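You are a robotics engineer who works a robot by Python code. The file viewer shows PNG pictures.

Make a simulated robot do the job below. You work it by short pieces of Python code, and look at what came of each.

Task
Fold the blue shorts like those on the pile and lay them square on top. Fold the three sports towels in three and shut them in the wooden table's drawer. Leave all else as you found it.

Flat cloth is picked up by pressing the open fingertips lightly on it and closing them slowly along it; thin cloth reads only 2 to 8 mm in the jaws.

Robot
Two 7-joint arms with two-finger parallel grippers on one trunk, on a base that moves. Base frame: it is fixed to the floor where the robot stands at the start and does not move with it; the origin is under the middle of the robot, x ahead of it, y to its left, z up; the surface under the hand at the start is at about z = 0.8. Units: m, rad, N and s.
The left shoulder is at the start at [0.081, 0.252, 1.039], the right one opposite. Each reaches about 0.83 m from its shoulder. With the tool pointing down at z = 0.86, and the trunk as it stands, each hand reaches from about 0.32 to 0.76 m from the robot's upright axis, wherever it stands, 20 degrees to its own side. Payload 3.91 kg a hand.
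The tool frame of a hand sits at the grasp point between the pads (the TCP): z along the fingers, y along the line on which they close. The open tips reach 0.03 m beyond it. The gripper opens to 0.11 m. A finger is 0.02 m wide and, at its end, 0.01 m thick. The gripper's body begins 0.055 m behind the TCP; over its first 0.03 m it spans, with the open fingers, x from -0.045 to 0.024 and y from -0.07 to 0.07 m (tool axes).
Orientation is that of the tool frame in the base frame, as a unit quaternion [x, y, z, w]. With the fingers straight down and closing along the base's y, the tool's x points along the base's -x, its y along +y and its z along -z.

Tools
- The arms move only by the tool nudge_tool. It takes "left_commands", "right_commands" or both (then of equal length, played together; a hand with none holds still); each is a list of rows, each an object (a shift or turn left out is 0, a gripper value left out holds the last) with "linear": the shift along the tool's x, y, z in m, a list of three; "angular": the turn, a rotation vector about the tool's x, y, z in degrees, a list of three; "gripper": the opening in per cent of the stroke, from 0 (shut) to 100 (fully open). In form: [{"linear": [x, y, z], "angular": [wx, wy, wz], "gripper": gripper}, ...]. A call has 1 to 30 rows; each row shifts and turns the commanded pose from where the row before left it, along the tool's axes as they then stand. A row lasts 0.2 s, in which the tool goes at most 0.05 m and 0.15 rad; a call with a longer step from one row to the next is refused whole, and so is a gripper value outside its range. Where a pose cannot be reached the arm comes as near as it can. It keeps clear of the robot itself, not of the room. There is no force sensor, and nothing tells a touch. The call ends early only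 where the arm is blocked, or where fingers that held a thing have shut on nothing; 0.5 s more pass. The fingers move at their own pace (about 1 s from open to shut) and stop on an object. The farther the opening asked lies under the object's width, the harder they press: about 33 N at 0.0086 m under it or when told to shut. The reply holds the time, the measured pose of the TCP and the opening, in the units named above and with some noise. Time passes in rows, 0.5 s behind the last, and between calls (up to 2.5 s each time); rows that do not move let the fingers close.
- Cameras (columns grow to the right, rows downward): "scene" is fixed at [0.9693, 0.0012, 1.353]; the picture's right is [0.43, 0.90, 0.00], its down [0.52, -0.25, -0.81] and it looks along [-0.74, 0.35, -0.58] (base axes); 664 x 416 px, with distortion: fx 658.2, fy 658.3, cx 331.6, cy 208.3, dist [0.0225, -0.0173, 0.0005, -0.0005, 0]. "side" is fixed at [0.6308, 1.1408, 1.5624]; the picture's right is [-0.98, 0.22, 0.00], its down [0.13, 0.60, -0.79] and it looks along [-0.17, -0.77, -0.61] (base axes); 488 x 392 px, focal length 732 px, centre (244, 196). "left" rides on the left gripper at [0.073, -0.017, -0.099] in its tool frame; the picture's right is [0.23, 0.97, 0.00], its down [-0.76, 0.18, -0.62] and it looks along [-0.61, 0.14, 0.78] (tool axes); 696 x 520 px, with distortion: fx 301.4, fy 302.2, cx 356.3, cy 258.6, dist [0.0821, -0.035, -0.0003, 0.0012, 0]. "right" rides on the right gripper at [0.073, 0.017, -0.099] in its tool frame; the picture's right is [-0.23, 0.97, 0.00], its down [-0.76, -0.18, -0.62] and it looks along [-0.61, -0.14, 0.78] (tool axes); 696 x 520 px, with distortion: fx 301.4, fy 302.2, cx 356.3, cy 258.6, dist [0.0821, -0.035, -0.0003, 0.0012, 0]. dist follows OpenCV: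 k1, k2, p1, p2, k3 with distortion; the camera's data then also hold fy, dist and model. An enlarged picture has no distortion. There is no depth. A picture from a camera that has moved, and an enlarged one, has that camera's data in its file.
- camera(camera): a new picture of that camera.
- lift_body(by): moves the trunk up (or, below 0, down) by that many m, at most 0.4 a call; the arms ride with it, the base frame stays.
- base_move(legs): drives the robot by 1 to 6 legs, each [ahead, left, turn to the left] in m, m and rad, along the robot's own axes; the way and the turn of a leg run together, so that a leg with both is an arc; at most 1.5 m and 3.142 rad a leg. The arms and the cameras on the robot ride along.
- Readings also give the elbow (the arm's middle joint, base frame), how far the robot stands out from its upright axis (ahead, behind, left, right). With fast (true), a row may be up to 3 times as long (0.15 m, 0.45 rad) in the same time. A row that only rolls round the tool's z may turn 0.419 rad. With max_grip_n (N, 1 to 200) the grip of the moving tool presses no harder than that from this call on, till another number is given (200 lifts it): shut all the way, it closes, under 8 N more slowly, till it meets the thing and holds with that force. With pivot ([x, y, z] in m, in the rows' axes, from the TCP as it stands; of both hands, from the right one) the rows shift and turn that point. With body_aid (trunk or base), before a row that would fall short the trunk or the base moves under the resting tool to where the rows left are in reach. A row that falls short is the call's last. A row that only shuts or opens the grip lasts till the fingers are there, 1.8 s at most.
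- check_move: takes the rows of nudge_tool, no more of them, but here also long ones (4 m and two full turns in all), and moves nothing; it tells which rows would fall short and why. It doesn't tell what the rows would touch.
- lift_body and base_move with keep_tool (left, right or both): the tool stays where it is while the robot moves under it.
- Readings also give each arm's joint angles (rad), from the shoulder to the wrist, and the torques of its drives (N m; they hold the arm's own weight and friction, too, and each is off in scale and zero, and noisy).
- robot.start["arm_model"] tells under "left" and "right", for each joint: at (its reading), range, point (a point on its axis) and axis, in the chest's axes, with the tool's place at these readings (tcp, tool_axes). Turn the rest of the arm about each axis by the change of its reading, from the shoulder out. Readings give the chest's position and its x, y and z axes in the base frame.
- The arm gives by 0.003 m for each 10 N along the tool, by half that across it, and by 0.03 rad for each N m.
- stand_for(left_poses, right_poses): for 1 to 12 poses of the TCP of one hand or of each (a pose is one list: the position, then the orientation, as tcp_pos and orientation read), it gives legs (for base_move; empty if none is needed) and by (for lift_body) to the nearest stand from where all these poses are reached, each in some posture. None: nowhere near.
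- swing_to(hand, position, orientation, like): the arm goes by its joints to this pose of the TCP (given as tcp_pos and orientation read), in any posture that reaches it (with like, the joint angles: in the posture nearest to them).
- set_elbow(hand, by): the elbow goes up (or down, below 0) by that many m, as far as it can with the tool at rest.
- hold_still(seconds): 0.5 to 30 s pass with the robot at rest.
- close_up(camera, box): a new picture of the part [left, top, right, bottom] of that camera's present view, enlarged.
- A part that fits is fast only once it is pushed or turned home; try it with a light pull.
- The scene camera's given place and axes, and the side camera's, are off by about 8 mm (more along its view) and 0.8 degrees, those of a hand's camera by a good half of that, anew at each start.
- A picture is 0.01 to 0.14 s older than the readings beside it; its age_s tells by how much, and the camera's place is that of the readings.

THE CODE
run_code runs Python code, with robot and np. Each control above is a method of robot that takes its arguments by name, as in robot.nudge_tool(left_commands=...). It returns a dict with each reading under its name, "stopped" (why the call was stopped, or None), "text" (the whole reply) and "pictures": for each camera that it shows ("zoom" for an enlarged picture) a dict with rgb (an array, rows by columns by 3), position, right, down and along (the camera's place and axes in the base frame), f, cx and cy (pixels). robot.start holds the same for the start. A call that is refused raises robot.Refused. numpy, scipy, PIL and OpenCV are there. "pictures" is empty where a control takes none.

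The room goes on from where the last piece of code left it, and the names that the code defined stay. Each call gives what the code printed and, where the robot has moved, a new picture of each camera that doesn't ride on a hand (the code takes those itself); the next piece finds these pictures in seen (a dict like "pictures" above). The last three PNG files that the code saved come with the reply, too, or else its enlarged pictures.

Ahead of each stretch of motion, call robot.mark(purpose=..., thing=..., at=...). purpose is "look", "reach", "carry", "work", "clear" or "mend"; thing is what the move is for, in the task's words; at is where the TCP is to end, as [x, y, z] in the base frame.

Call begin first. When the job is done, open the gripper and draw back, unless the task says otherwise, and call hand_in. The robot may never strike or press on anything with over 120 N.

Request:
begin()

```text
The code runs in /workdir/runs/start0.
time: 0.0
left_tcp_pos: [0.3371, 0.4986, 1.047]
left_orientation: [-0.002, 1.0, 0.001, 0.003]
left_width: 0.1099
left_joint angles: [1.044, 2.129, -0.234, 1.962, 2.135, -1.62, 0.216]
left_joint torques: [3.57, 13.08, 6.94, -3.38, -0.04, 0.07, 0.06]
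left_elbow: [0.0321, 0.5378, 1.2041]
right_tcp_pos: [0.4317, 0.0506, 0.9571]
right_orientation: [0.004, 1.0, -0.002, 0.004]
right_width: 0.1099
right_joint angles: [2.353, 0.094, -1.457, 1.663, -1.37, 1.686, -1.543]
right_joint torques: [14.17, 1.51, 9.06, -1.45, -0.01, 0.06, -0.41]
right_elbow: [0.4081, -0.2541, 1.1071]
trunk travel left (down, up): [-0.3, 0.214]
robot x, y, heading: [-0.0016, -0.0006, 0.001]
stands out: [0.49, 0.32, 0.61, 0.32]
chest position: [0.0641, -0.0, 1.0496]
chest axes: [[0.8327, 0.0, -0.5537], [0.0, 1.0, 0.0], [0.5537, 0.0, 0.8327]]
at 0 s; pictures: scene, side
```

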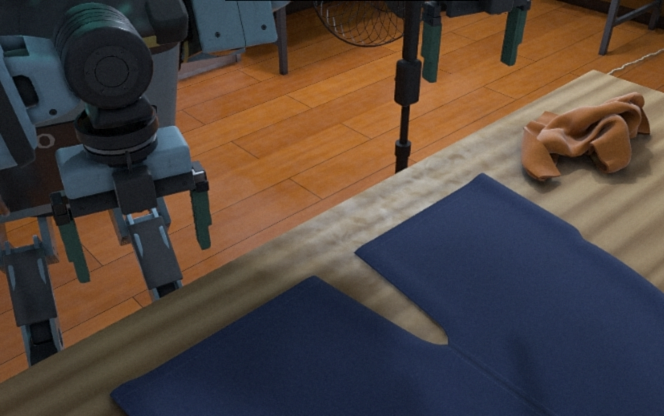

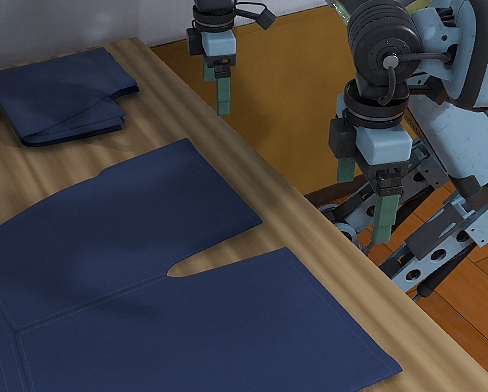

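```python
import cv2, json
from PIL import Image
print(robot.start.keys())
def sv(rgb,name): Image.fromarray(np.asarray(rgb).astype(np.uint8)).save(name)
P={}
for c in ['left','right']:
    r=robot.camera(camera=c)
    p=r['pictures'][c]; P[c]=p
    print({k:v for k,v in p.items() if k!='rgb'})
    sv(p['rgb'],c+'.png')
print(r['text'])
print(robot.start['arm_model'])
print({c:{k:v for k,v in p.items() if k!='rgb'} for c,p in robot.start['pictures'].items()})
```

```text
dict_keys(['stopped', 'text', 'time', 'left_tcp_pos', 'left_orientation', 'left_width', 'left_joint angles', 'left_joint torques', 'left_elbow', 'right_tcp_pos', 'right_orientation', 'right_width', 'right_joint angles', 'right_joint torques', 'right_elbow', 'trunk travel left (down, up)', 'robot x, y, heading', 'stands out', 'chest position', 'chest axes', 'pictures', 'arm_model'])
{'position': array([0.264 , 0.481 , 1.1453]), 'right': array([-2.310e-01,  9.729e-01, -2.000e-04]), 'down': array([0.757 , 0.1799, 0.6281]), 'along': array([ 0.6112,  0.145 , -0.7781]), 'f': 301.4, 'cx': 356.3, 'cy': 258.6, 'fy': 302.2, 'dist': array([ 0.0821, -0.035 , -0.0003,  0.0012,  0.    ]), 'model': 'radial', 'age_s': 0.083}
{'position': array([0.3579, 0.0687, 1.0551]), 'right': array([ 0.235 ,  0.972 , -0.0023]), 'down': array([ 0.7558, -0.1812,  0.6292]), 'along': array([ 0.6112, -0.1496, -0.7772]), 'f': 301.4, 'cx': 356.3, 'cy': 258.6, 'fy': 302.2, 'dist': array([ 0.0821, -0.035 , -0.0003,  0.0012,  0.    ]), 'model': 'radial', 'age_s': 0.1}
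taken
{'left': {'at': [1.04406, 2.12843, -0.233, 1.96158, 2.13401, -1.61914, 0.2166], 'range': [[-1.15192, 2.96706], [-0.40143, 2.56563], [-2.56563, 2.56563], [0.03491, 2.51327], [-2.86234, 2.86234], [-2.00713, 2.00713], [-3.00197, 3.00197]], 'point': [[0.02, 0.182, 0.0], [0.02, 0.252, 0.0], [-0.0257, 0.3367, 0.0266], [-0.1125, 0.538, 0.1108], [-0.0407, 0.5423, 0.1842], [0.1229, 0.4984, 0.3065], [0.1536, 0.4985, 0.2608]], 'axis': [[0.0, -1.0, 0.0], [0.5027, 0.0, 0.8645], [0.4575, -0.8485, -0.266], [0.5976, 0.5149, -0.6146], [-0.7831, 0.2103, -0.5853], [-0.1735, -0.9776, -0.119], [-0.5586, -0.0018, 0.8294]], 'slides': [False, False, False, False, False, False, False], 'tcp': [0.229, 0.4987, 0.1489], 'tool_axes': [[-0.8294, -0.0046, -0.5586], [-0.0048, 1.0, -0.001], [0.5586, 0.0018, -0.8294]]}, 'right': {'at': [2.35305, 0.0946, -1.45718, 1.66417, -1.37008, 1.68546, -1.5427], 'range': [[-1.15192, 2.96706], [-0.40143, 2.56563], [-2.56563, 2.56563], [0.03491, 2.51327], [-2.86234, 2.86234], [-2.00713, 2.00713], [-3.00197, 3.00197]], 'point': [[0.02, -0.182, 0.0], [0.02, -0.252, 0.0], [0.0905, -0.2614, 0.0701], [0.2546, -0.2537, 0.2379], [0.2679, -0.1561, 0.2672], [0.2514, 0.0514, 0.284], [0.2821, 0.0512, 0.2384]], 'axis': [[0.0, -1.0, 0.0], [0.7049, 0.0, -0.7093], [0.7061, -0.0944, 0.7018], [-0.708, -0.1128, 0.6972], [-0.0791, 0.9936, 0.0805], [-0.8289, -0.0207, -0.559], [0.5592, -0.0036, -0.829]], 'slides': [False, False, False, False, False, False, False], 'tcp': [0.3576, 0.0508, 0.1265], 'tool_axes': [[-0.829, 0.0074, -0.5592], [0.0082, 1.0, 0.0012], [0.5592, -0.0036, -0.829]]}}
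{'scene': {'position': array([9.693e-01, 1.200e-03, 1.353e+00]), 'right': array([0.4285, 0.9035, 0.    ]), 'down': array([ 0.5237, -0.2484, -0.8149]), 'along': array([-0.7363,  0.3492, -0.5796]), 'f': 658.2, 'cx': 331.6, 'cy': 208.3, 'fy': 658.3, 'dist': array([ 0.0225, -0.0173,  0.0005, -0.0005,  0.    ]), 'model': 'radial', 'age_s': 0.111}, 'right': {'position': array([0.3579, 0.0687, 1.0551]), 'right': array([ 0.235 ,  0.972 , -0.0023]), 'down': array([ 0.7558, -0.1812,  0.6292]), 'along': array([ 0.6112, -0.1496, -0.7772]), 'f': 301.4, 'cx': 356.3, 'cy': 258.6, 'fy': 302.2, 'dist': array([ 0.0821, -0.035 , -0.0003,  0.0012,  0.    ]), 'model': 'radial', 'age_s': 0.1}, 'left': {'position': array([0.264 , 0.481 , 1.1453]), 'right': array([-2.310e-01,  9.729e-01, -2.000e-04]), 'down': array([0.757 , 0.1799, 0.6281]), 'along': array([ 0.6112,  0.145 , -0.7781]), 'f': 301.4, 'cx': 356.3, 'cy': 258.6, 'fy': 302.2, 'dist': array([ 0.0821, -0.035 , -0.0003,  0.0012,  0.    ]), 'model': 'radial', 'age_s': 0.083}, 'side': {'position': array([0.6308, 1.1408, 1.5624]), 'right': array([-0.9757,  0.2191,  0.    ]), 'down': array([ 0.1338,  0.5956, -0.7921]), 'along': array([-0.1736, -0.7728, -0.6105]), 'f': 731.5, 'cx': 244.0, 'cy': 196.0, 'age_s': 0.084}}
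at 0 s; pictures: left.png, right.png
```

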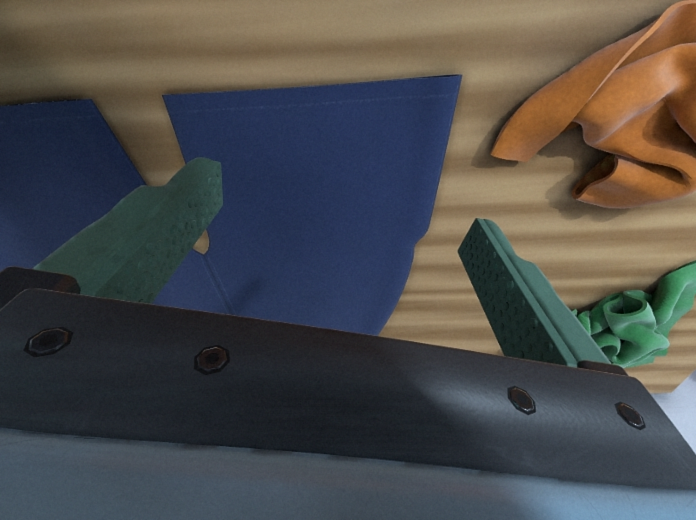

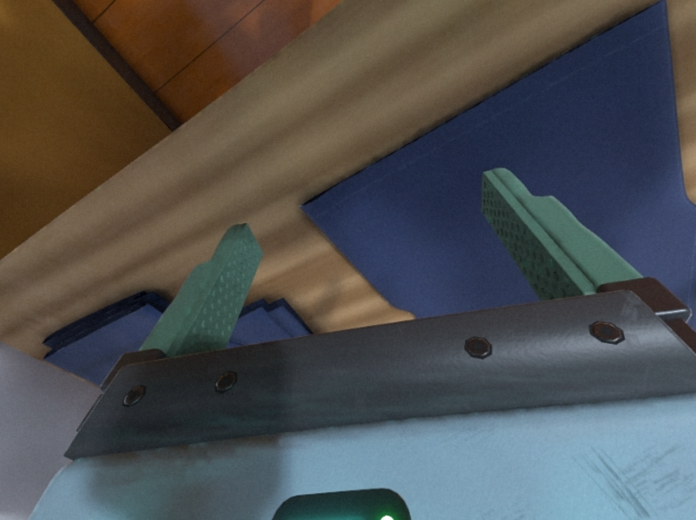

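```python
from scipy.spatial.transform import Rotation as Rot
def camK(p):
    K=np.array([[p['f'],0,p['cx']],[0,p.get('fy',p['f']),p['cy']],[0,0,1.]])
    d=np.array(p['dist'],float) if p.get('dist') is not None else np.zeros(5)
    R=np.array([p['right'],p['down'],p['along']],float)
    return K,d,R,np.array(p['position'],float)
def ray(p,uv):
    K,d,R,c=camK(p)
    n=cv2.undistortPoints(np.array(uv,float).reshape(-1,1,2),K,d).reshape(-1,2)
    v=np.c_[n,np.ones(len(n))]@R
    return c,v/np.linalg.norm(v,axis=1)[:,None]
def onz(p,uv,z=0.8):
    c,v=ray(p,uv)
    t=(z-c[2])/v[:,2]
    return np.squeeze(c+v*t[:,None])
def proj(p,X):
    K,d,R,c=camK(p)
    Y=(np.array(X,float).reshape(-1,3)-c)@R.T
    z=Y[:,2]; x=Y[:,0]/z; y=Y[:,1]/z
    r2=x*x+y*y
    k=1+d[0]*r2+d[1]*r2**2+d[4]*r2**3
    xd=x*k+2*d[2]*x*y+d[3]*(r2+2*x*x); yd=y*k+d[2]*(r2+2*y*y)+2*d[3]*x*y
    uv=np.c_[K[0,0]*xd+K[0,2],K[1,1]*yd+K[1,2]]
    uv[(z<=0.01)|(r2>2.5)]=-1e4
    return uv
def tri(obs):
    A=np.zeros((3,3));b=np.zeros(3);L=[]
    for p,uv in obs:
        c,v=ray(p,uv);v=v[0];M=np.eye(3)-np.outer(v,v);A+=M;b+=M@c;L.append((M,c))
    X=np.linalg.solve(A,b)
    return X,[float(np.linalg.norm(M@(X-c))) for M,c in L]
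def ortho(p,xr,yr,z=0.8,res=0.002,grid=0.1,gain=1.0):
    # up = +x, left = +y
    xs=np.arange(xr[1],xr[0],-res); ys=np.arange(yr[1],yr[0],-res)
    Y,X=np.meshgrid(ys,xs)
    uv=proj(p,np.c_[X.ravel(),Y.ravel(),np.full(X.size,z)]).astype(np.float32)
    im=cv2.remap(np.asarray(p['rgb']).astype(np.uint8),uv[:,0].reshape(X.shape),uv[:,1].reshape(X.shape),cv2.INTER_LINEAR)
    im=np.clip(im*gain,0,255).astype(np.uint8).copy()
    if grid:
        ov=im.copy()
        for x in np.arange(np.ceil(xr[0]/grid)*grid,xr[1],grid):
            r=int(round((xr[1]-x)/res)); cv2.line(ov,(0,r),(im.shape[1],r),(255,255,255),1); cv2.putText(im,'%.2f'%x,(2,r-2),0,0.4,(255,255,0),1);cv2.putText(ov,'%.2f'%x,(2,r-2),0,0.4,(255,255,0),1)
        for y in np.arange(np.ceil(yr[0]/grid)*grid,yr[1],grid):
            c=int(round((yr[1]-y)/res)); cv2.line(ov,(c,0),(c,im.shape[0]),(255,255,255),1); cv2.putText(im,'%.2f'%y,(c+2,12),0,0.4,(255,255,0),1);cv2.putText(ov,'%.2f'%y,(c+2,12),0,0.4,(255,255,0),1)
        im=cv2.addWeighted(im,0.7,ov,0.3,0)
    return im
S0=robot.start['pictures']
a=[ortho(p,(0.1,1.2),(-0.8,1.2),res=0.0025) for p in [S0['scene'],S0['side'],P['left'],P['right']]]
sv(np.vstack([np.hstack(a[:2]),np.hstack(a[2:])]),'o.png')
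r=robot.close_up(camera='side',box=[0,30,160,160]); Zp=r['pictures']['zoom']; sv(np.clip(Zp['rgb']*1.6,0,255),'z.png')
print(Zp['rgb'].shape)
```

```text
(392, 488, 3)
at 0 s; pictures: o.png, z.png
```

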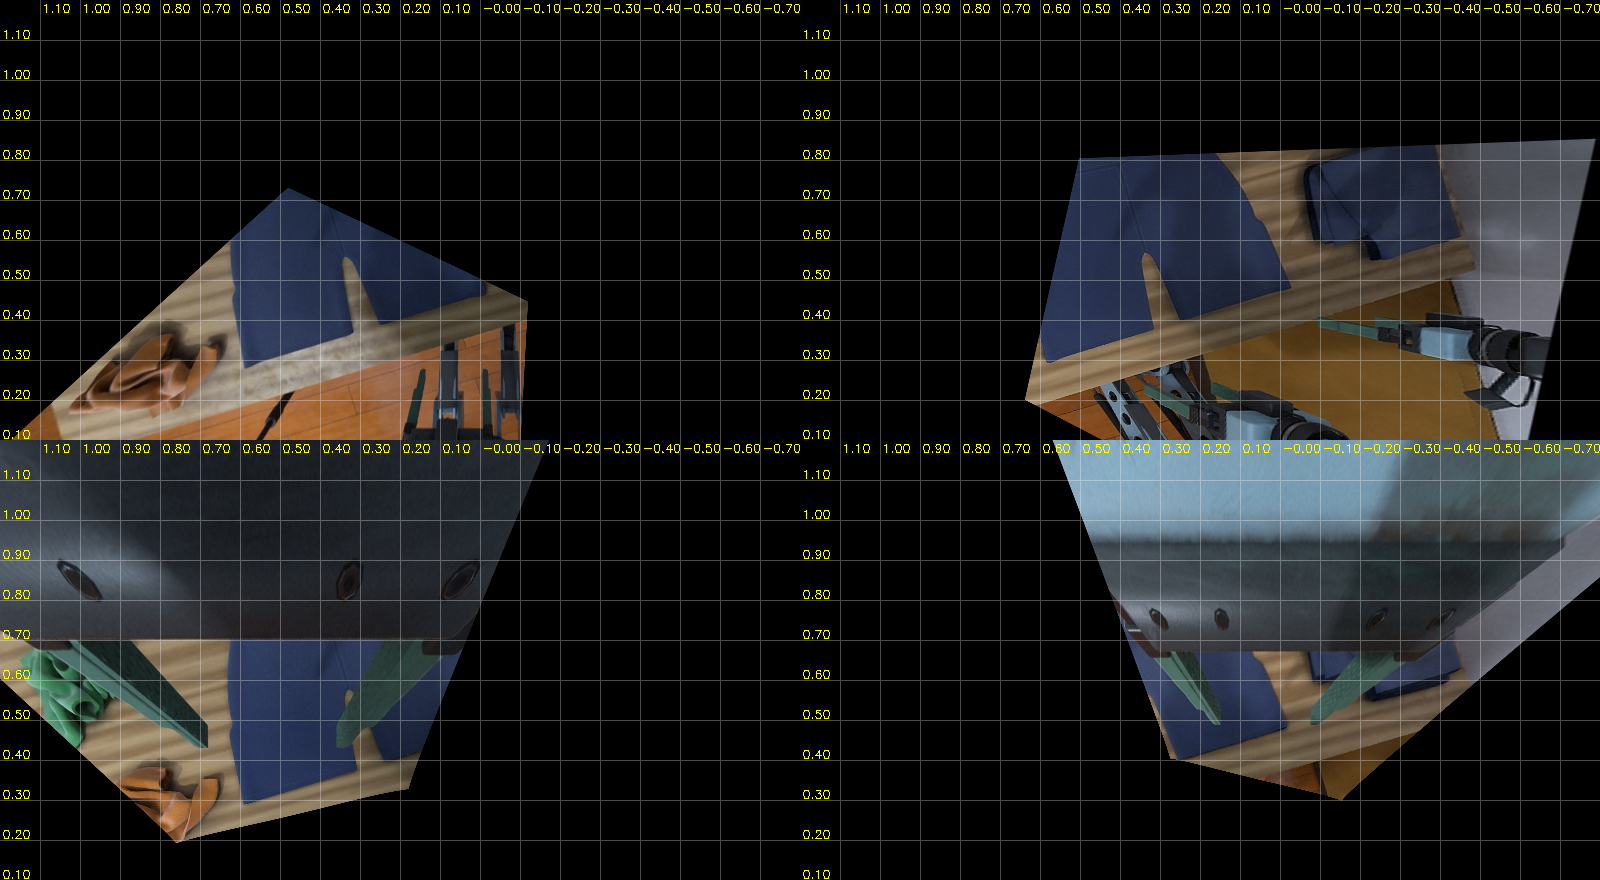

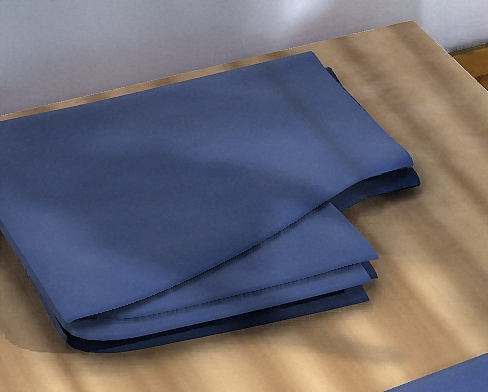

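```python
def zoom(cam,box,gain=1.0,gam=1.0):
    r=robot.close_up(camera=cam,box=[int(b) for b in box]); p=r['pictures']['zoom']
    im=np.clip(255*(np.clip(np.asarray(p['rgb'])*gain/255.,0,1))**gam,0,255).astype(np.uint8)
    return p,im
ims=[]
for box in [[0,90,82,156],[60,75,142,141],[60,35,142,101],[0,50,82,116]]:
    p,im=zoom('side',box,1.5,0.8); ims.append(im); print(im.shape)
sv(np.vstack([np.hstack(ims[:2]),np.hstack(ims[2:])]),'a.png')
ims=[]
for box in [[20,270,190,397],[190,270,360,397]]:
    p,im=zoom('right',box,1.5,0.8); ims.append(im); print(im.shape)
sv(np.hstack(ims),'b.png')
ims=[]
for box in [[480,50,664,200],[160,0,440,175]]:
    p,im=zoom('scene',box,1.2,0.8); ims.append(cv2.resize(im,(664,480))); print(im.shape)
for box in [[470,0,696,220],[540,240,696,400]]:
    p,im=zoom('left',box,1.2,0.8); ims.append(cv2.resize(im,(664,600))); print(im.shape)
sv(np.vstack([np.hstack(ims[:2]),np.hstack(ims[2:])]),'c.png')
```

```text
(392, 488, 3)
(392, 488, 3)
(392, 488, 3)
(392, 488, 3)
(517, 696, 3)
(517, 696, 3)
(415, 664, 3)
(415, 664, 3)
(517, 696, 3)
(517, 696, 3)
at 0 s; pictures: a.png, b.png, c.png
```

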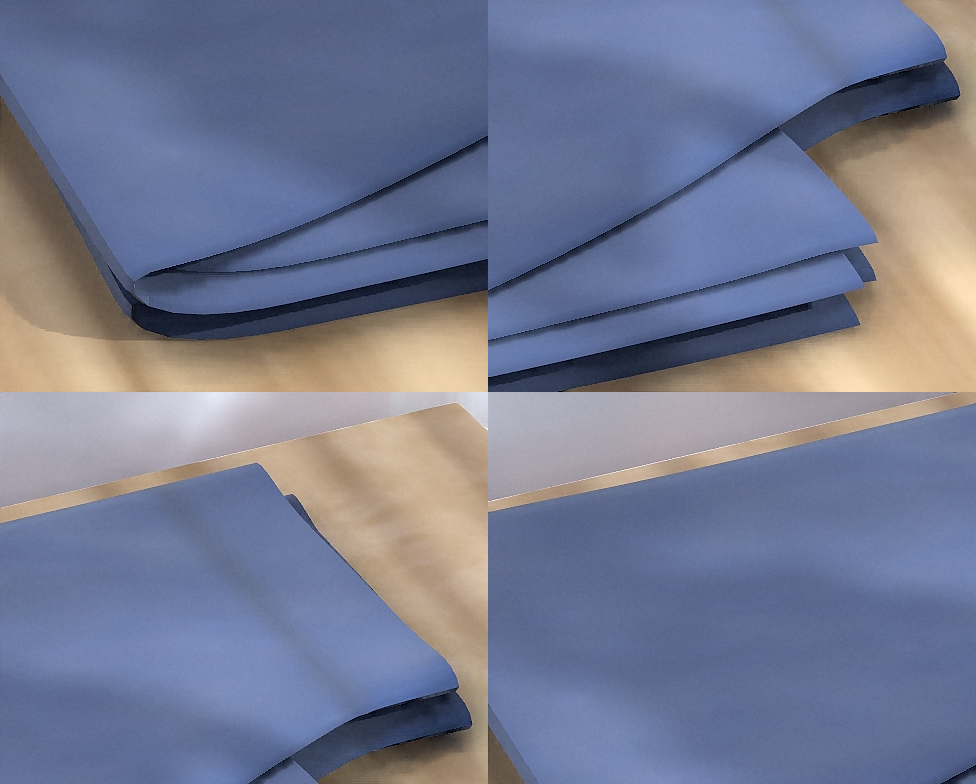

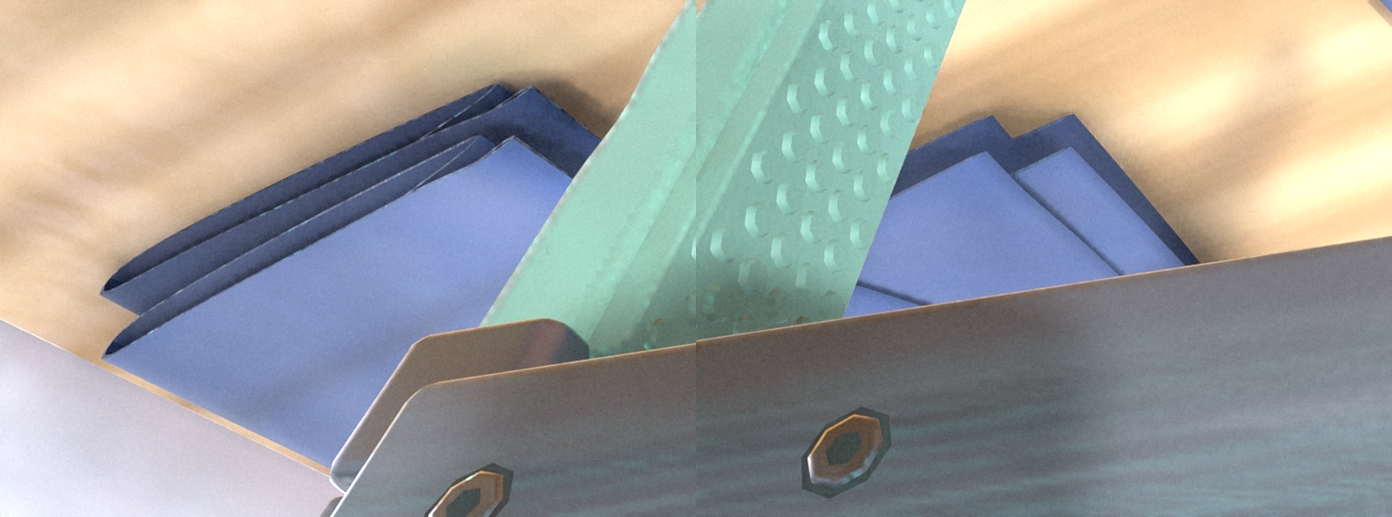

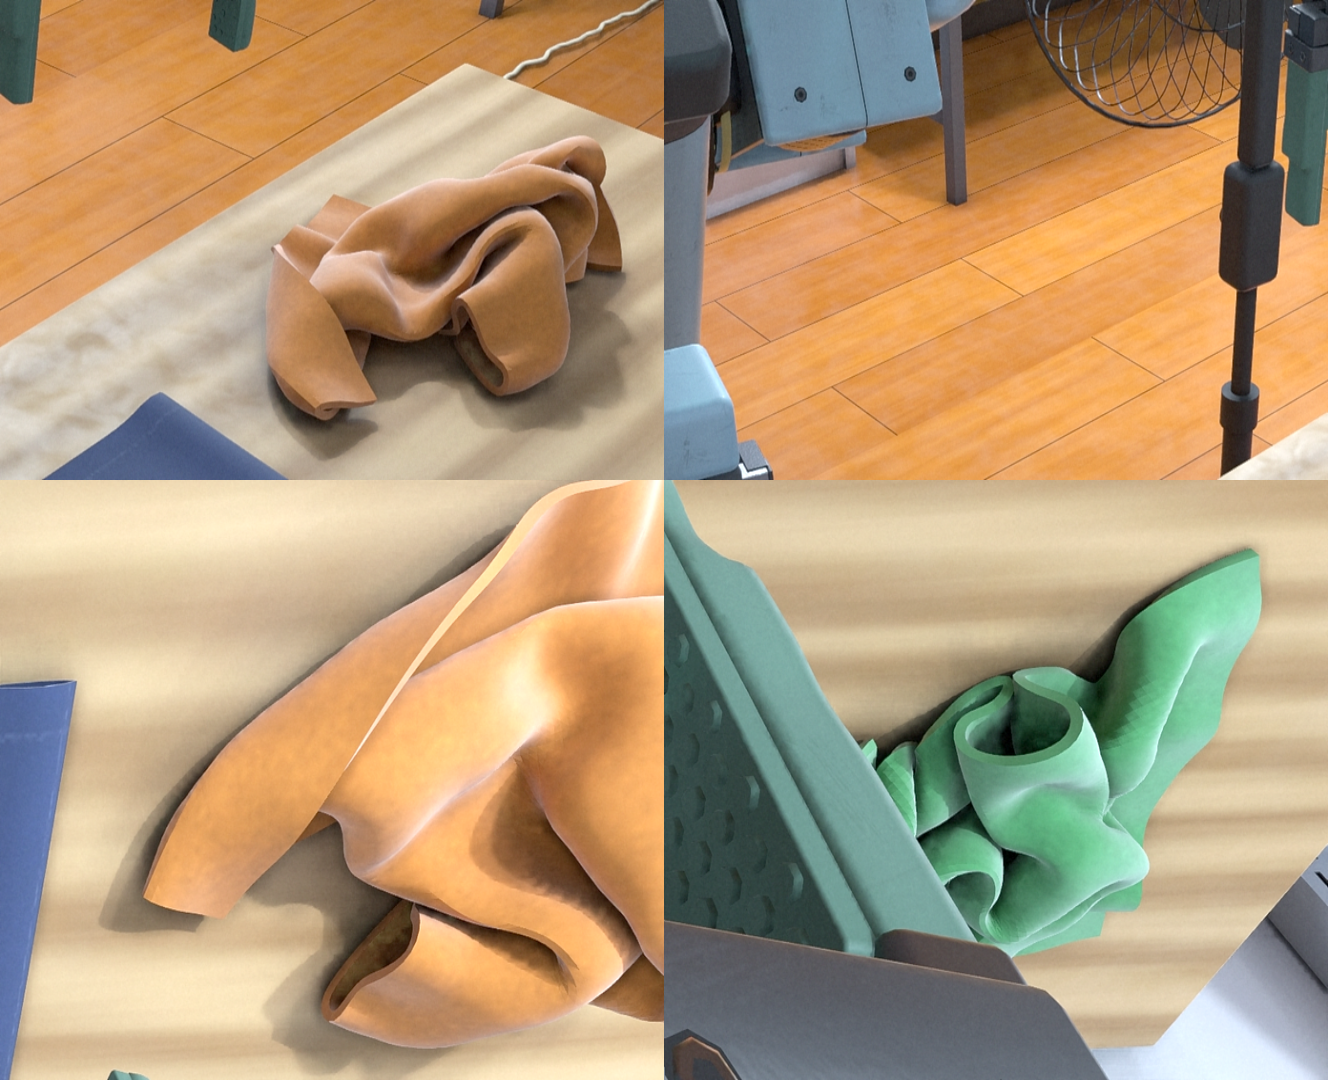

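```python
Z={}
def zz(name,cam,box,gain=1.4,gam=0.8):
    p,im=zoom(cam,box,gain,gam); Z[name]=p; return im
def gridim(im,step=50):
    im=im.copy(); ov=im.copy()
    for x in range(0,im.shape[1],step): cv2.line(ov,(x,0),(x,im.shape[0]),(255,255,255),1)
    for y in range(0,im.shape[0],step): cv2.line(ov,(0,y),(im.shape[1],y),(255,255,255),1)
    im=cv2.addWeighted(im,0.75,ov,0.25,0)
    for x in range(0,im.shape[1],step): cv2.putText(im,str(x),(x+2,10),0,0.35,(255,255,0),1)
    for y in range(step,im.shape[0],step): cv2.putText(im,str(y),(2,y-2),0,0.35,(255,255,0),1)
    return im
a=zz('l1','left',[380,40,496,127]); b=zz('r1','right',[260,150,376,237])
sv(np.hstack([a,b]),'a.png')
a=zz('s1','scene',[90,330,228,416]); b=zz('s2','scene',[420,150,558,236]); c=zz('s3','scene',[520,210,664,300]); d=zz('s4','scene',[290,230,470,350])
sv(np.vstack([np.hstack([a,b]),np.hstack([c,d])]),'b.png')
sc,sd,L,R=S0['scene'],S0['side'],P['left'],P['right']
for n,o in {'hemL out':[(sc,(483,173)),(sd,(402,370)),(L,(461,75))],'hemL in':[(sc,(355,252)),(sd,(287,247)),(L,(163,95))],'hemR in':[(sc,(315,276)),(sd,(262,222)),(L,(92,99)),(R,(665,1))],'hemR out':[(sc,(110,393)),(sd,(188,138)),(R,(301,206))],'crotch':[(sc,(447,344)),(sd,(167,274)),(L,(205,254))]}.items():
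    X,e=tri(o); print(n,X.round(3),np.round(e,3),[onz(p,uv).round(3)[:2] for p,uv in o])
```

```text
hemL out [0.292 0.586 0.805] [0.004 0.005 0.003] [array([0.282, 0.59 ]), array([0.294, 0.584]), array([0.29 , 0.591])]
hemL in [0.376 0.315 0.803] [0.002 0.004 0.005] [array([0.37, 0.32]), array([0.377, 0.318]), array([0.376, 0.309])]
hemR in [0.399 0.249 0.805] [0.001 0.005 0.006 0.003] [array([0.391, 0.252]), array([0.401, 0.25 ]), array([0.397, 0.24 ]), array([0.402, 0.256])]
hemR out [ 0.479 -0.013  0.81 ] [0.003 0.002 0.   ] [array([ 0.467, -0.015]), array([ 0.478, -0.024]), array([ 0.484, -0.016])]
crotch [0.568 0.337 0.806] [0.004 0.005 0.003] [array([0.56 , 0.339]), array([0.569, 0.337]), array([0.577, 0.333])]
at 0 s; pictures: a.png, b.png
```

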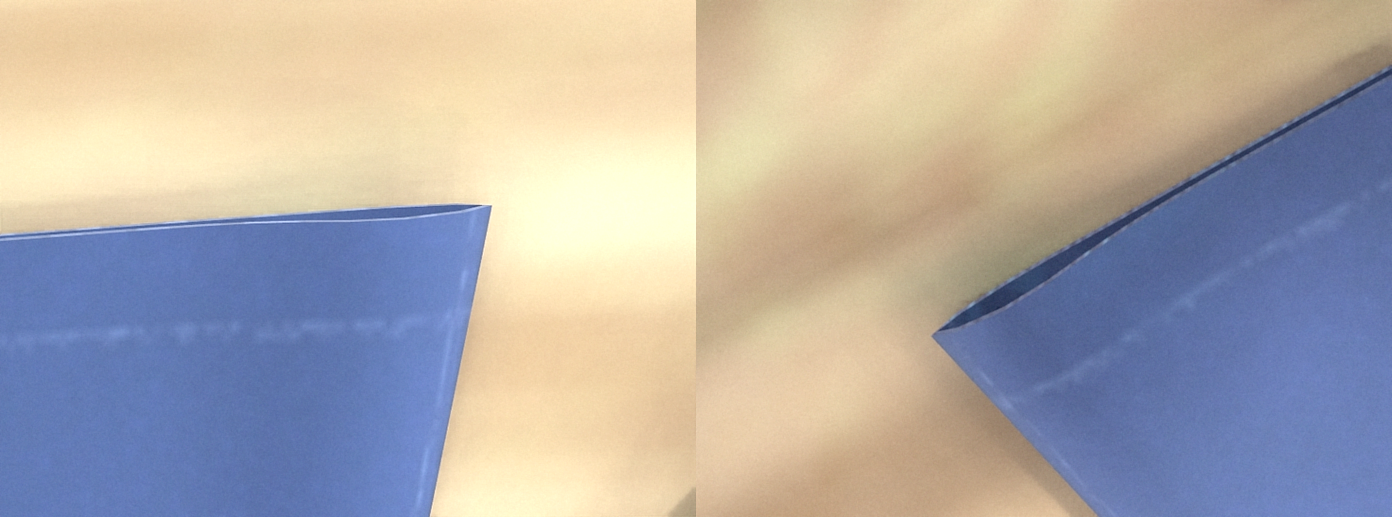

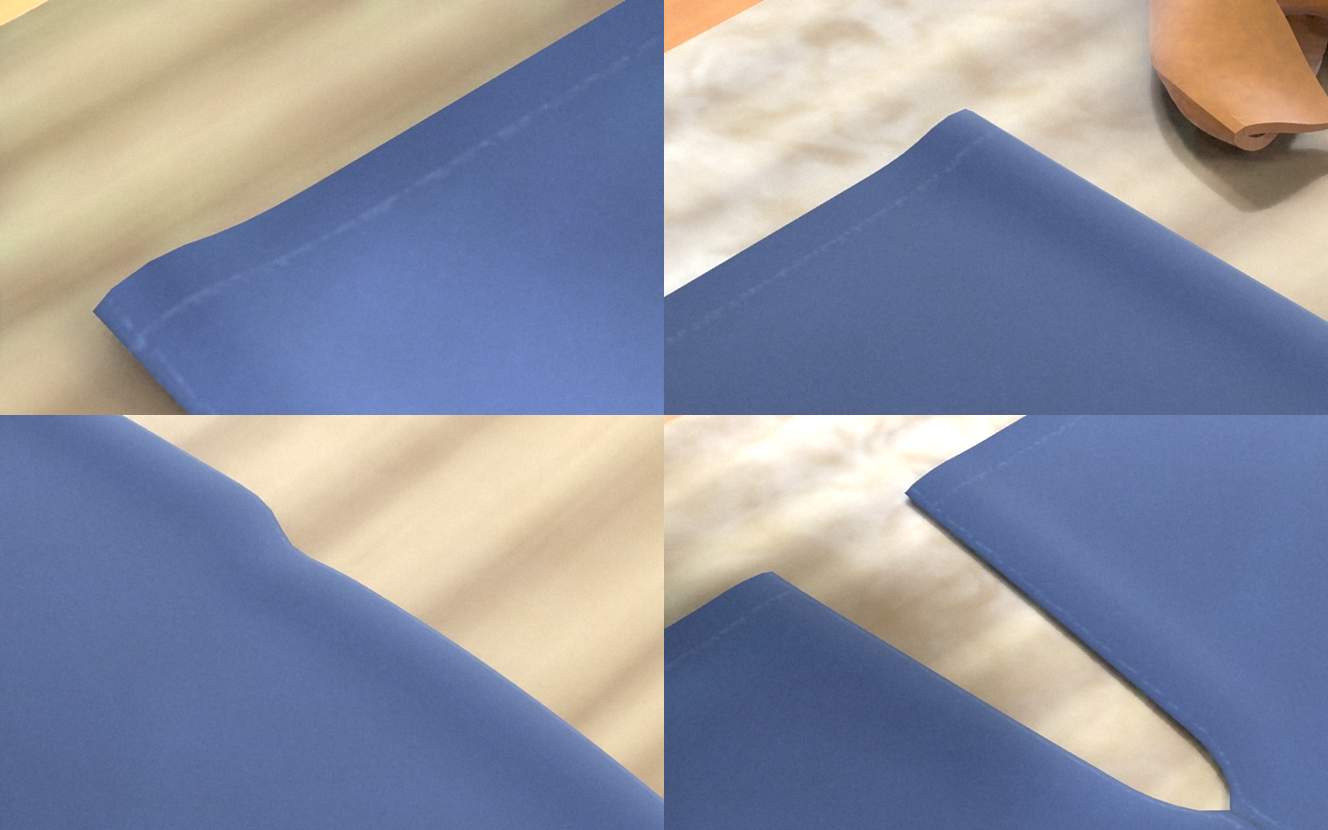

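```python
e1=onz(sc,[(0,384),(590,70)]); e2=onz(sd,[(139,37),(488,371)]); e3=onz(R,[(0,260),(345,0)])
for e in (e1,e2,e3):
    d=e[1]-e[0]; print(e.round(3), np.degrees(np.arctan2(-d[0],d[1])))
TH=np.radians(17.8)
def frame(th,o=(0,0)):
    return np.array([[np.cos(th),-np.sin(th),0],[np.sin(th),np.cos(th),0],[0,0,1]]),np.array([o[0],o[1],0.])
FR,FO=frame(TH)
def toT(X): return (np.array(X,float)-FO)@FR
def toB(U): return np.array(U,float)@FR.T+FO
def camT(p):
    q=dict(p); q['position']=toT(p['position'])
    for k in ('right','down','along'): q[k]=np.array(p[k])@FR
    return q
a=[ortho(camT(p),(0.3,1.05),(-0.65,0.6),z=0.803,res=0.00125,grid=0.05,gain=1.4) for p in [sd,R]]
sv(np.vstack(a),'o.png')
a=zz('p1','side',[0,35,150,155],1.5); b=zz('p2','right',[20,270,190,397],1.5); c=zz('p3','right',[190,270,360,397],1.5)
sv(gridim(cv2.resize(a,None,fx=2,fy=2)),'a.png'); sv(np.hstack([gridim(b),gridim(c)]),'b.png')
```

```text
[[ 0.405 -0.116  0.8  ]
 [ 0.052  1.022  0.8  ]] 17.23066008096629
[[ 0.522 -0.483  0.8  ]
 [ 0.186  0.61   0.8  ]] 17.09575207244617
[[ 0.473 -0.345  0.8  ]
 [ 0.354  0.062  0.8  ]] 16.319696261362665
at 0 s; pictures: o.png, a.png, b.png
```

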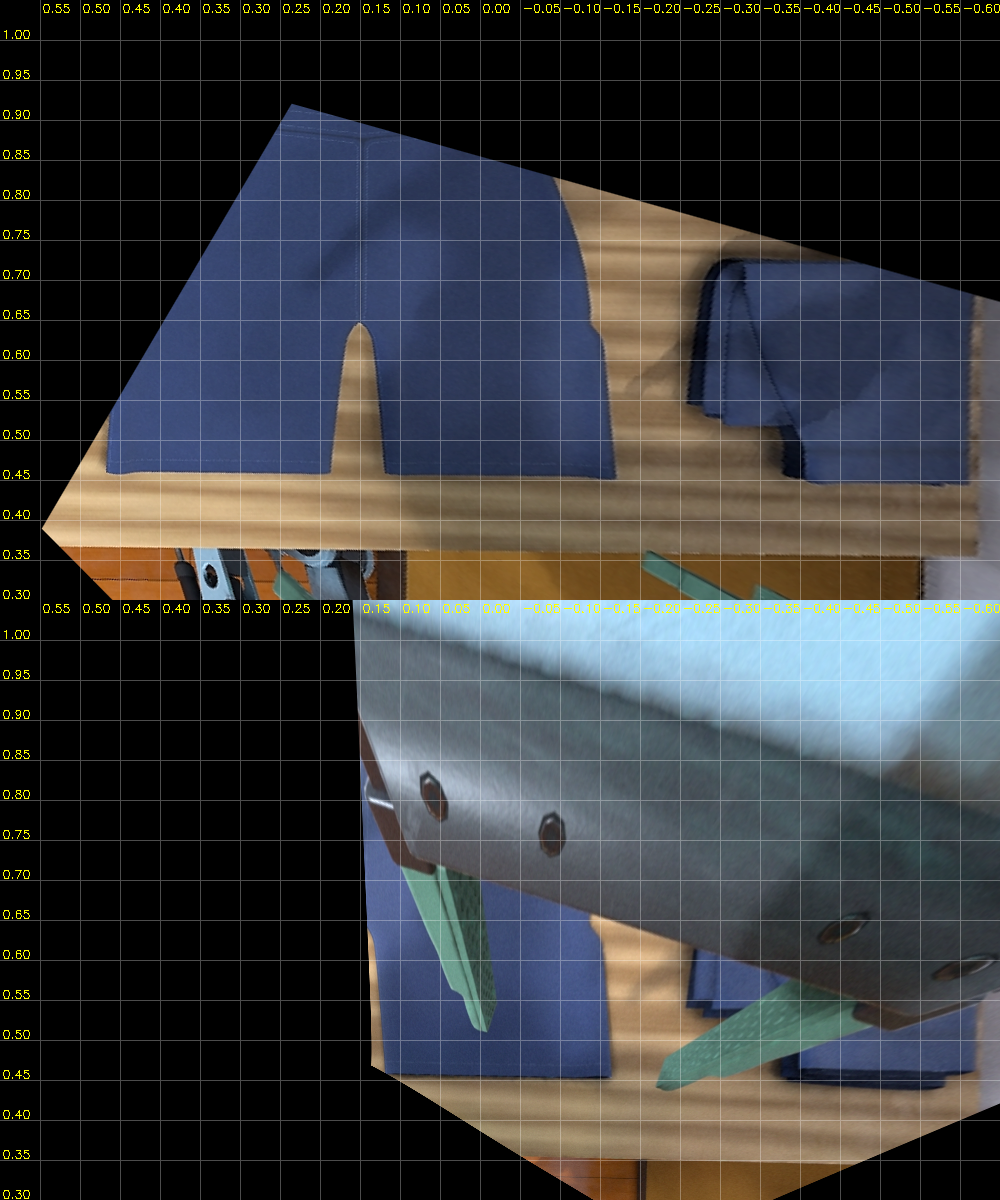

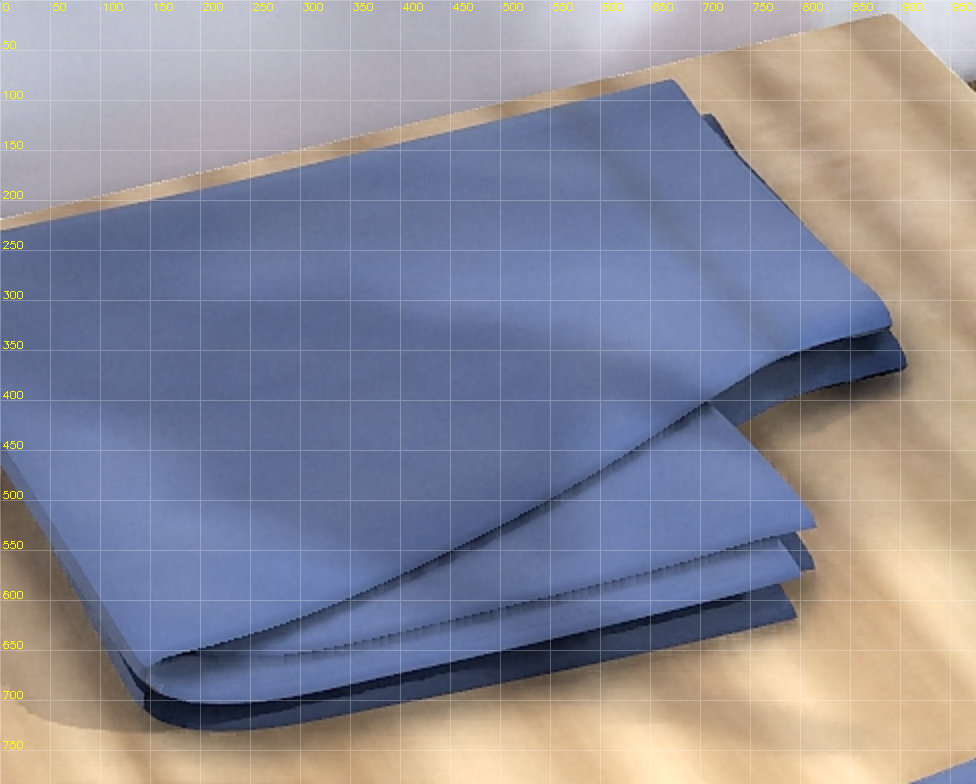

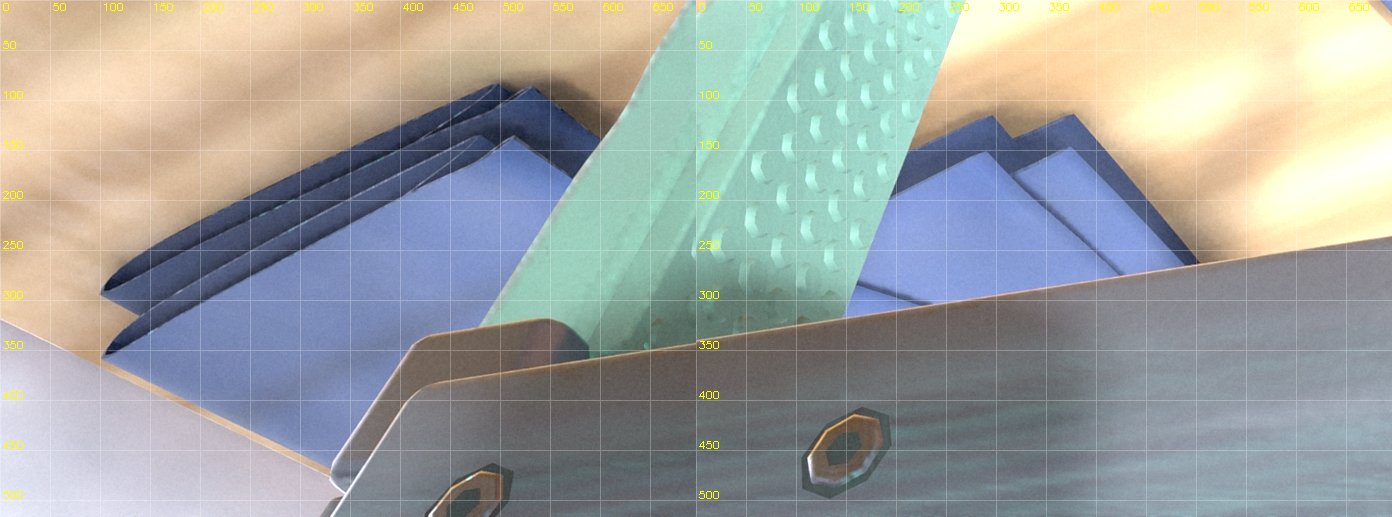

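```python
TH=np.radians(17.0); FR,FO=frame(TH)
p1,p2,p3=[camT(Z[k]) for k in ('p1','p2','p3')]
for n,o in {'top waist centre':[(p1,(673/2,79/2)),(p2,(102,357))],'low waist centre':[(p1,(711/2,114/2)),(p2,(101,293))],'top waist out':[(p1,(891/2,325/2)),(p2,(514,136))],'low waist out':[(p1,(906/2,367/2)),(p2,(531,87))],
 'top hem A':[(p1,(816/2,526/2)),(p3,(986-696,152))],'top hem B':[(p1,(800/2,576/2)),(p3,(1070-696,147))],'low hem A':[(p1,(814/2,569/2)),(p3,(991-696,116))],'low hem B':[(p1,(797/2,617/2)),(p3,(1073-696,114))]}.items():
    X,e=tri(o); print(n,X.round(3),np.round(e,3))
print('fold corner',onz(p1,(148/2,668/2),0.83), onz(p1,(0,440/2),0.83),onz(p1,(0,230/2),0.83))
print('table corner',onz(p1,(889/2,14/2),0.8), onz(camT(sc),(590,70),0.8))
a=zz('w','side',[120,0,370,200],1.3); sv(gridim(cv2.resize(a,None,fx=2,fy=2)),'a.png')
a=[ortho(camT(p),(-2.5,1.5),(-1.5,3.0),z=0.0,res=0.006,grid=0.5,gain=1.2) for p in [sd,sc,R,L]]
sv(np.vstack([np.hstack(a[:2]),np.hstack(a[2:])]),'o.png')
```

```text
top waist centre [ 0.463 -0.569  0.821] [0.001 0.001]
low waist centre [ 0.45  -0.57   0.804] [0.001 0.001]
top waist out [ 0.465 -0.371  0.818] [0. 0.]
low waist out [ 0.461 -0.371  0.802] [0. 0.]
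top hem A [ 0.533 -0.267  0.819] [0. 0.]
top hem B [ 0.546 -0.248  0.816] [0. 0.]
low hem A [ 0.534 -0.271  0.802] [0. 0.]
low hem B [ 0.547 -0.252  0.8  ] [0. 0.]
fold corner [ 0.73152201 -0.27217215  0.83      ] [ 0.73427983 -0.41870789  0.83      ] [ 0.69876751 -0.5525347   0.83      ]
table corner [ 0.3624565  -0.61798465  0.8       ] [0.34849398 0.96242023 0.8       ]
at 0 s; pictures: a.png, o.png
```

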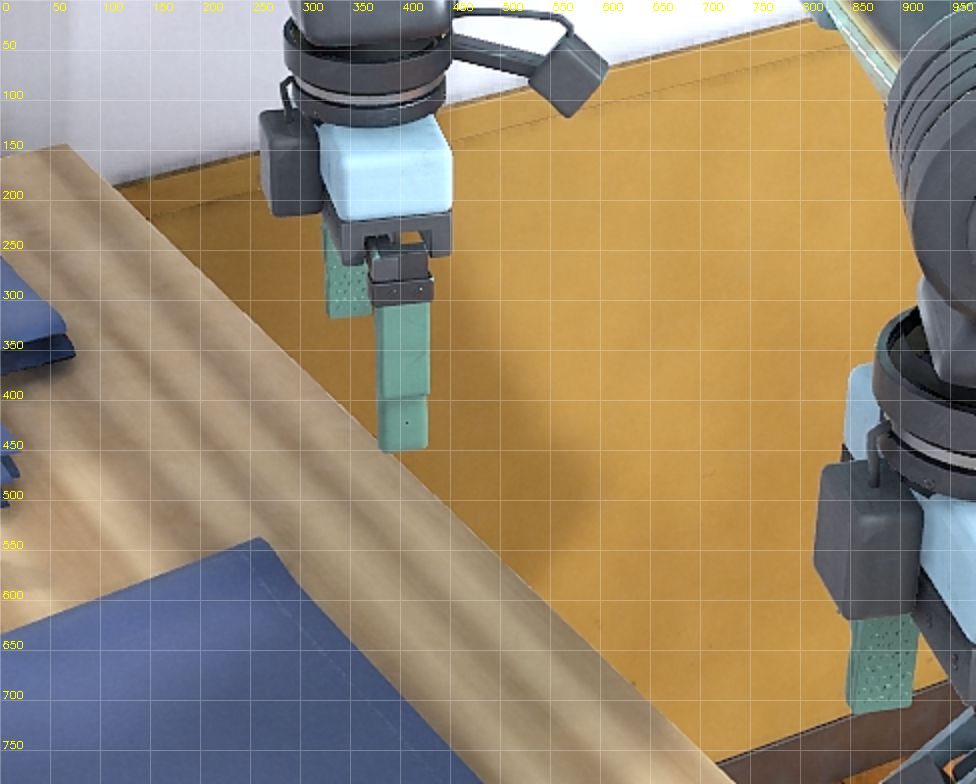

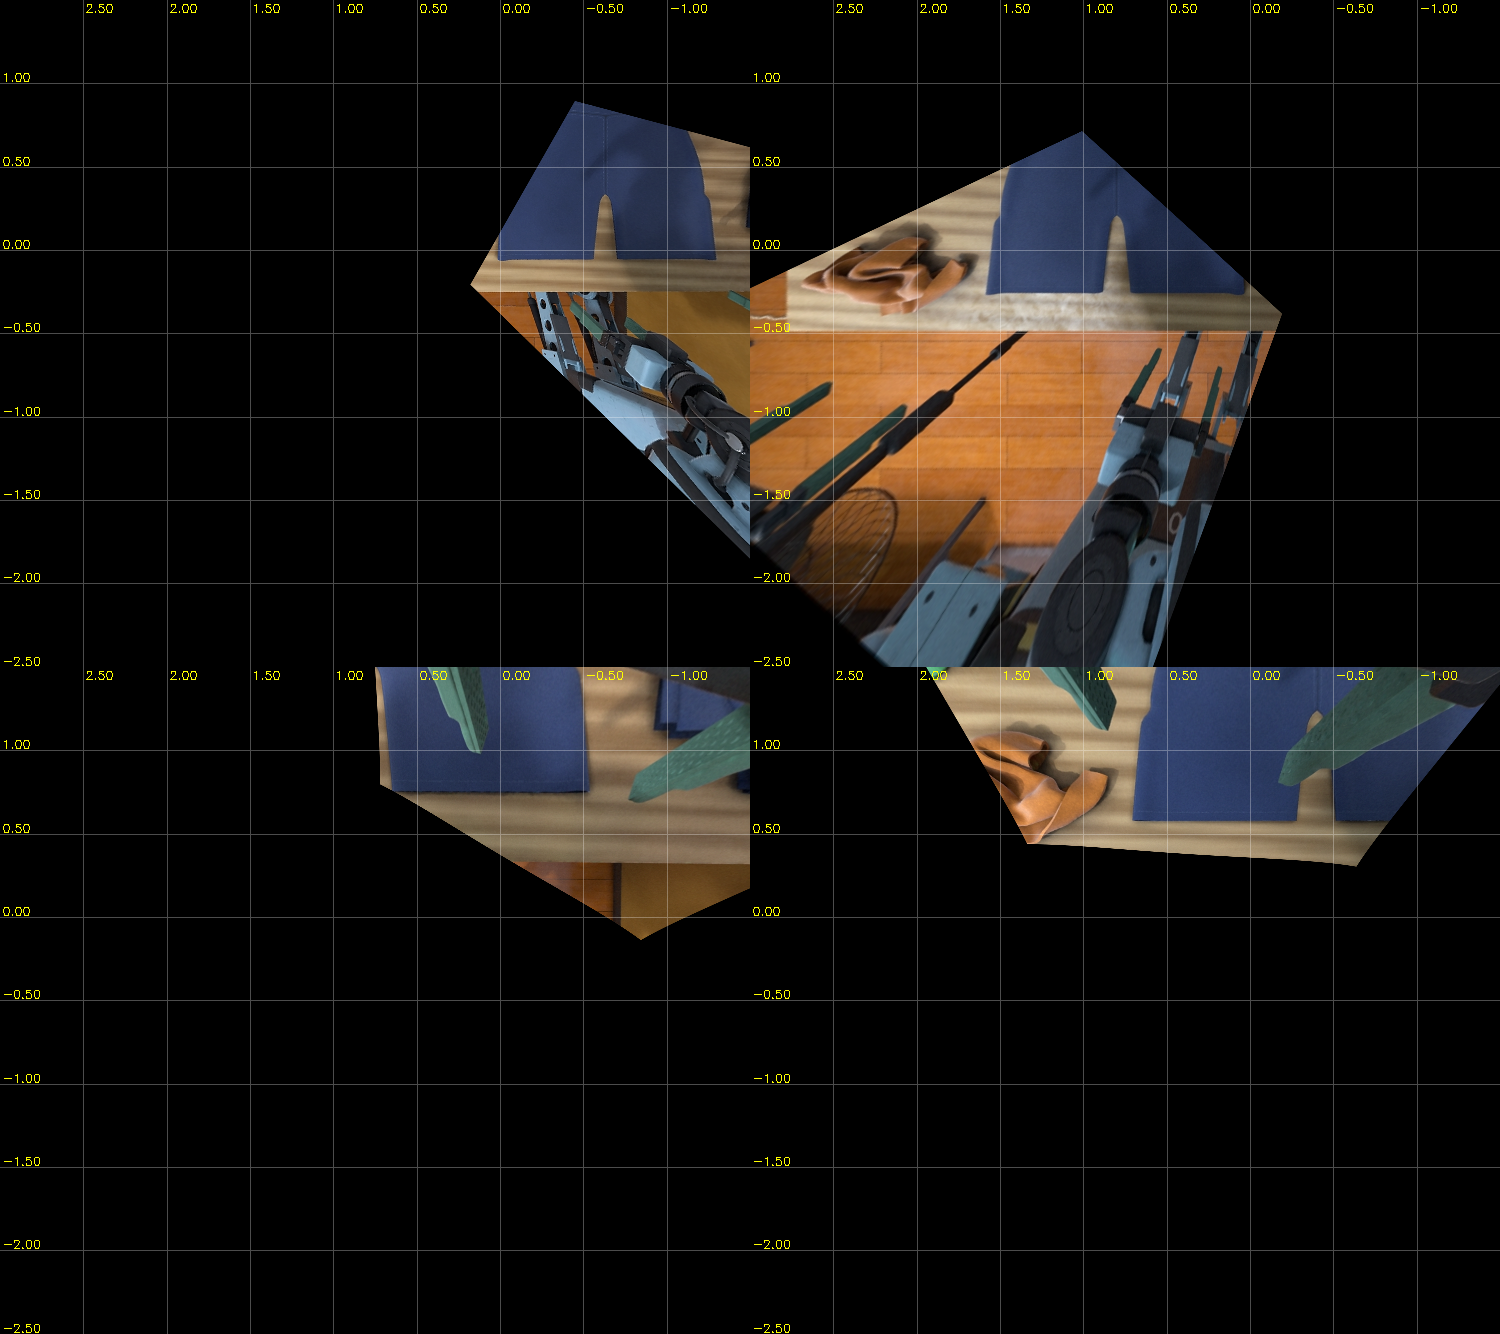

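```python
a=zz('w1','side',[290,150,488,330],1.5,0.7); sv(cv2.resize(a,None,fx=2,fy=2),'a.png')
a=zz('w2','scene',[0,120,400,370],1.5,0.7); b=zz('w3','scene',[290,0,664,200],1.5,0.7); sv(np.vstack([cv2.resize(x,None,fx=1.6,fy=1.6) for x in (a,b)]),'b.png')
print(robot.start['text'])
```

```text
time: 0.0
left_tcp_pos: [0.3371, 0.4986, 1.047]
left_orientation: [-0.002, 1.0, 0.001, 0.003]
left_width: 0.1099
left_joint angles: [1.044, 2.129, -0.234, 1.962, 2.135, -1.62, 0.216]
left_joint torques: [3.57, 13.08, 6.94, -3.38, -0.04, 0.07, 0.06]
left_elbow: [0.0321, 0.5378, 1.2041]
right_tcp_pos: [0.4317, 0.0506, 0.9571]
right_orientation: [0.004, 1.0, -0.002, 0.004]
right_width: 0.1099
right_joint angles: [2.353, 0.094, -1.457, 1.663, -1.37, 1.686, -1.543]
right_joint torques: [14.17, 1.51, 9.06, -1.45, -0.01, 0.06, -0.41]
right_elbow: [0.4081, -0.2541, 1.1071]
trunk travel left (down, up): [-0.3, 0.214]
robot x, y, heading: [-0.0016, -0.0006, 0.001]
stands out: [0.49, 0.32, 0.61, 0.32]
chest position: [0.0641, -0.0, 1.0496]
chest axes: [[0.8327, 0.0, -0.5537], [0.0, 1.0, 0.0], [0.5537, 0.0, 0.8327]]
at 0 s; pictures: a.png, b.png
```

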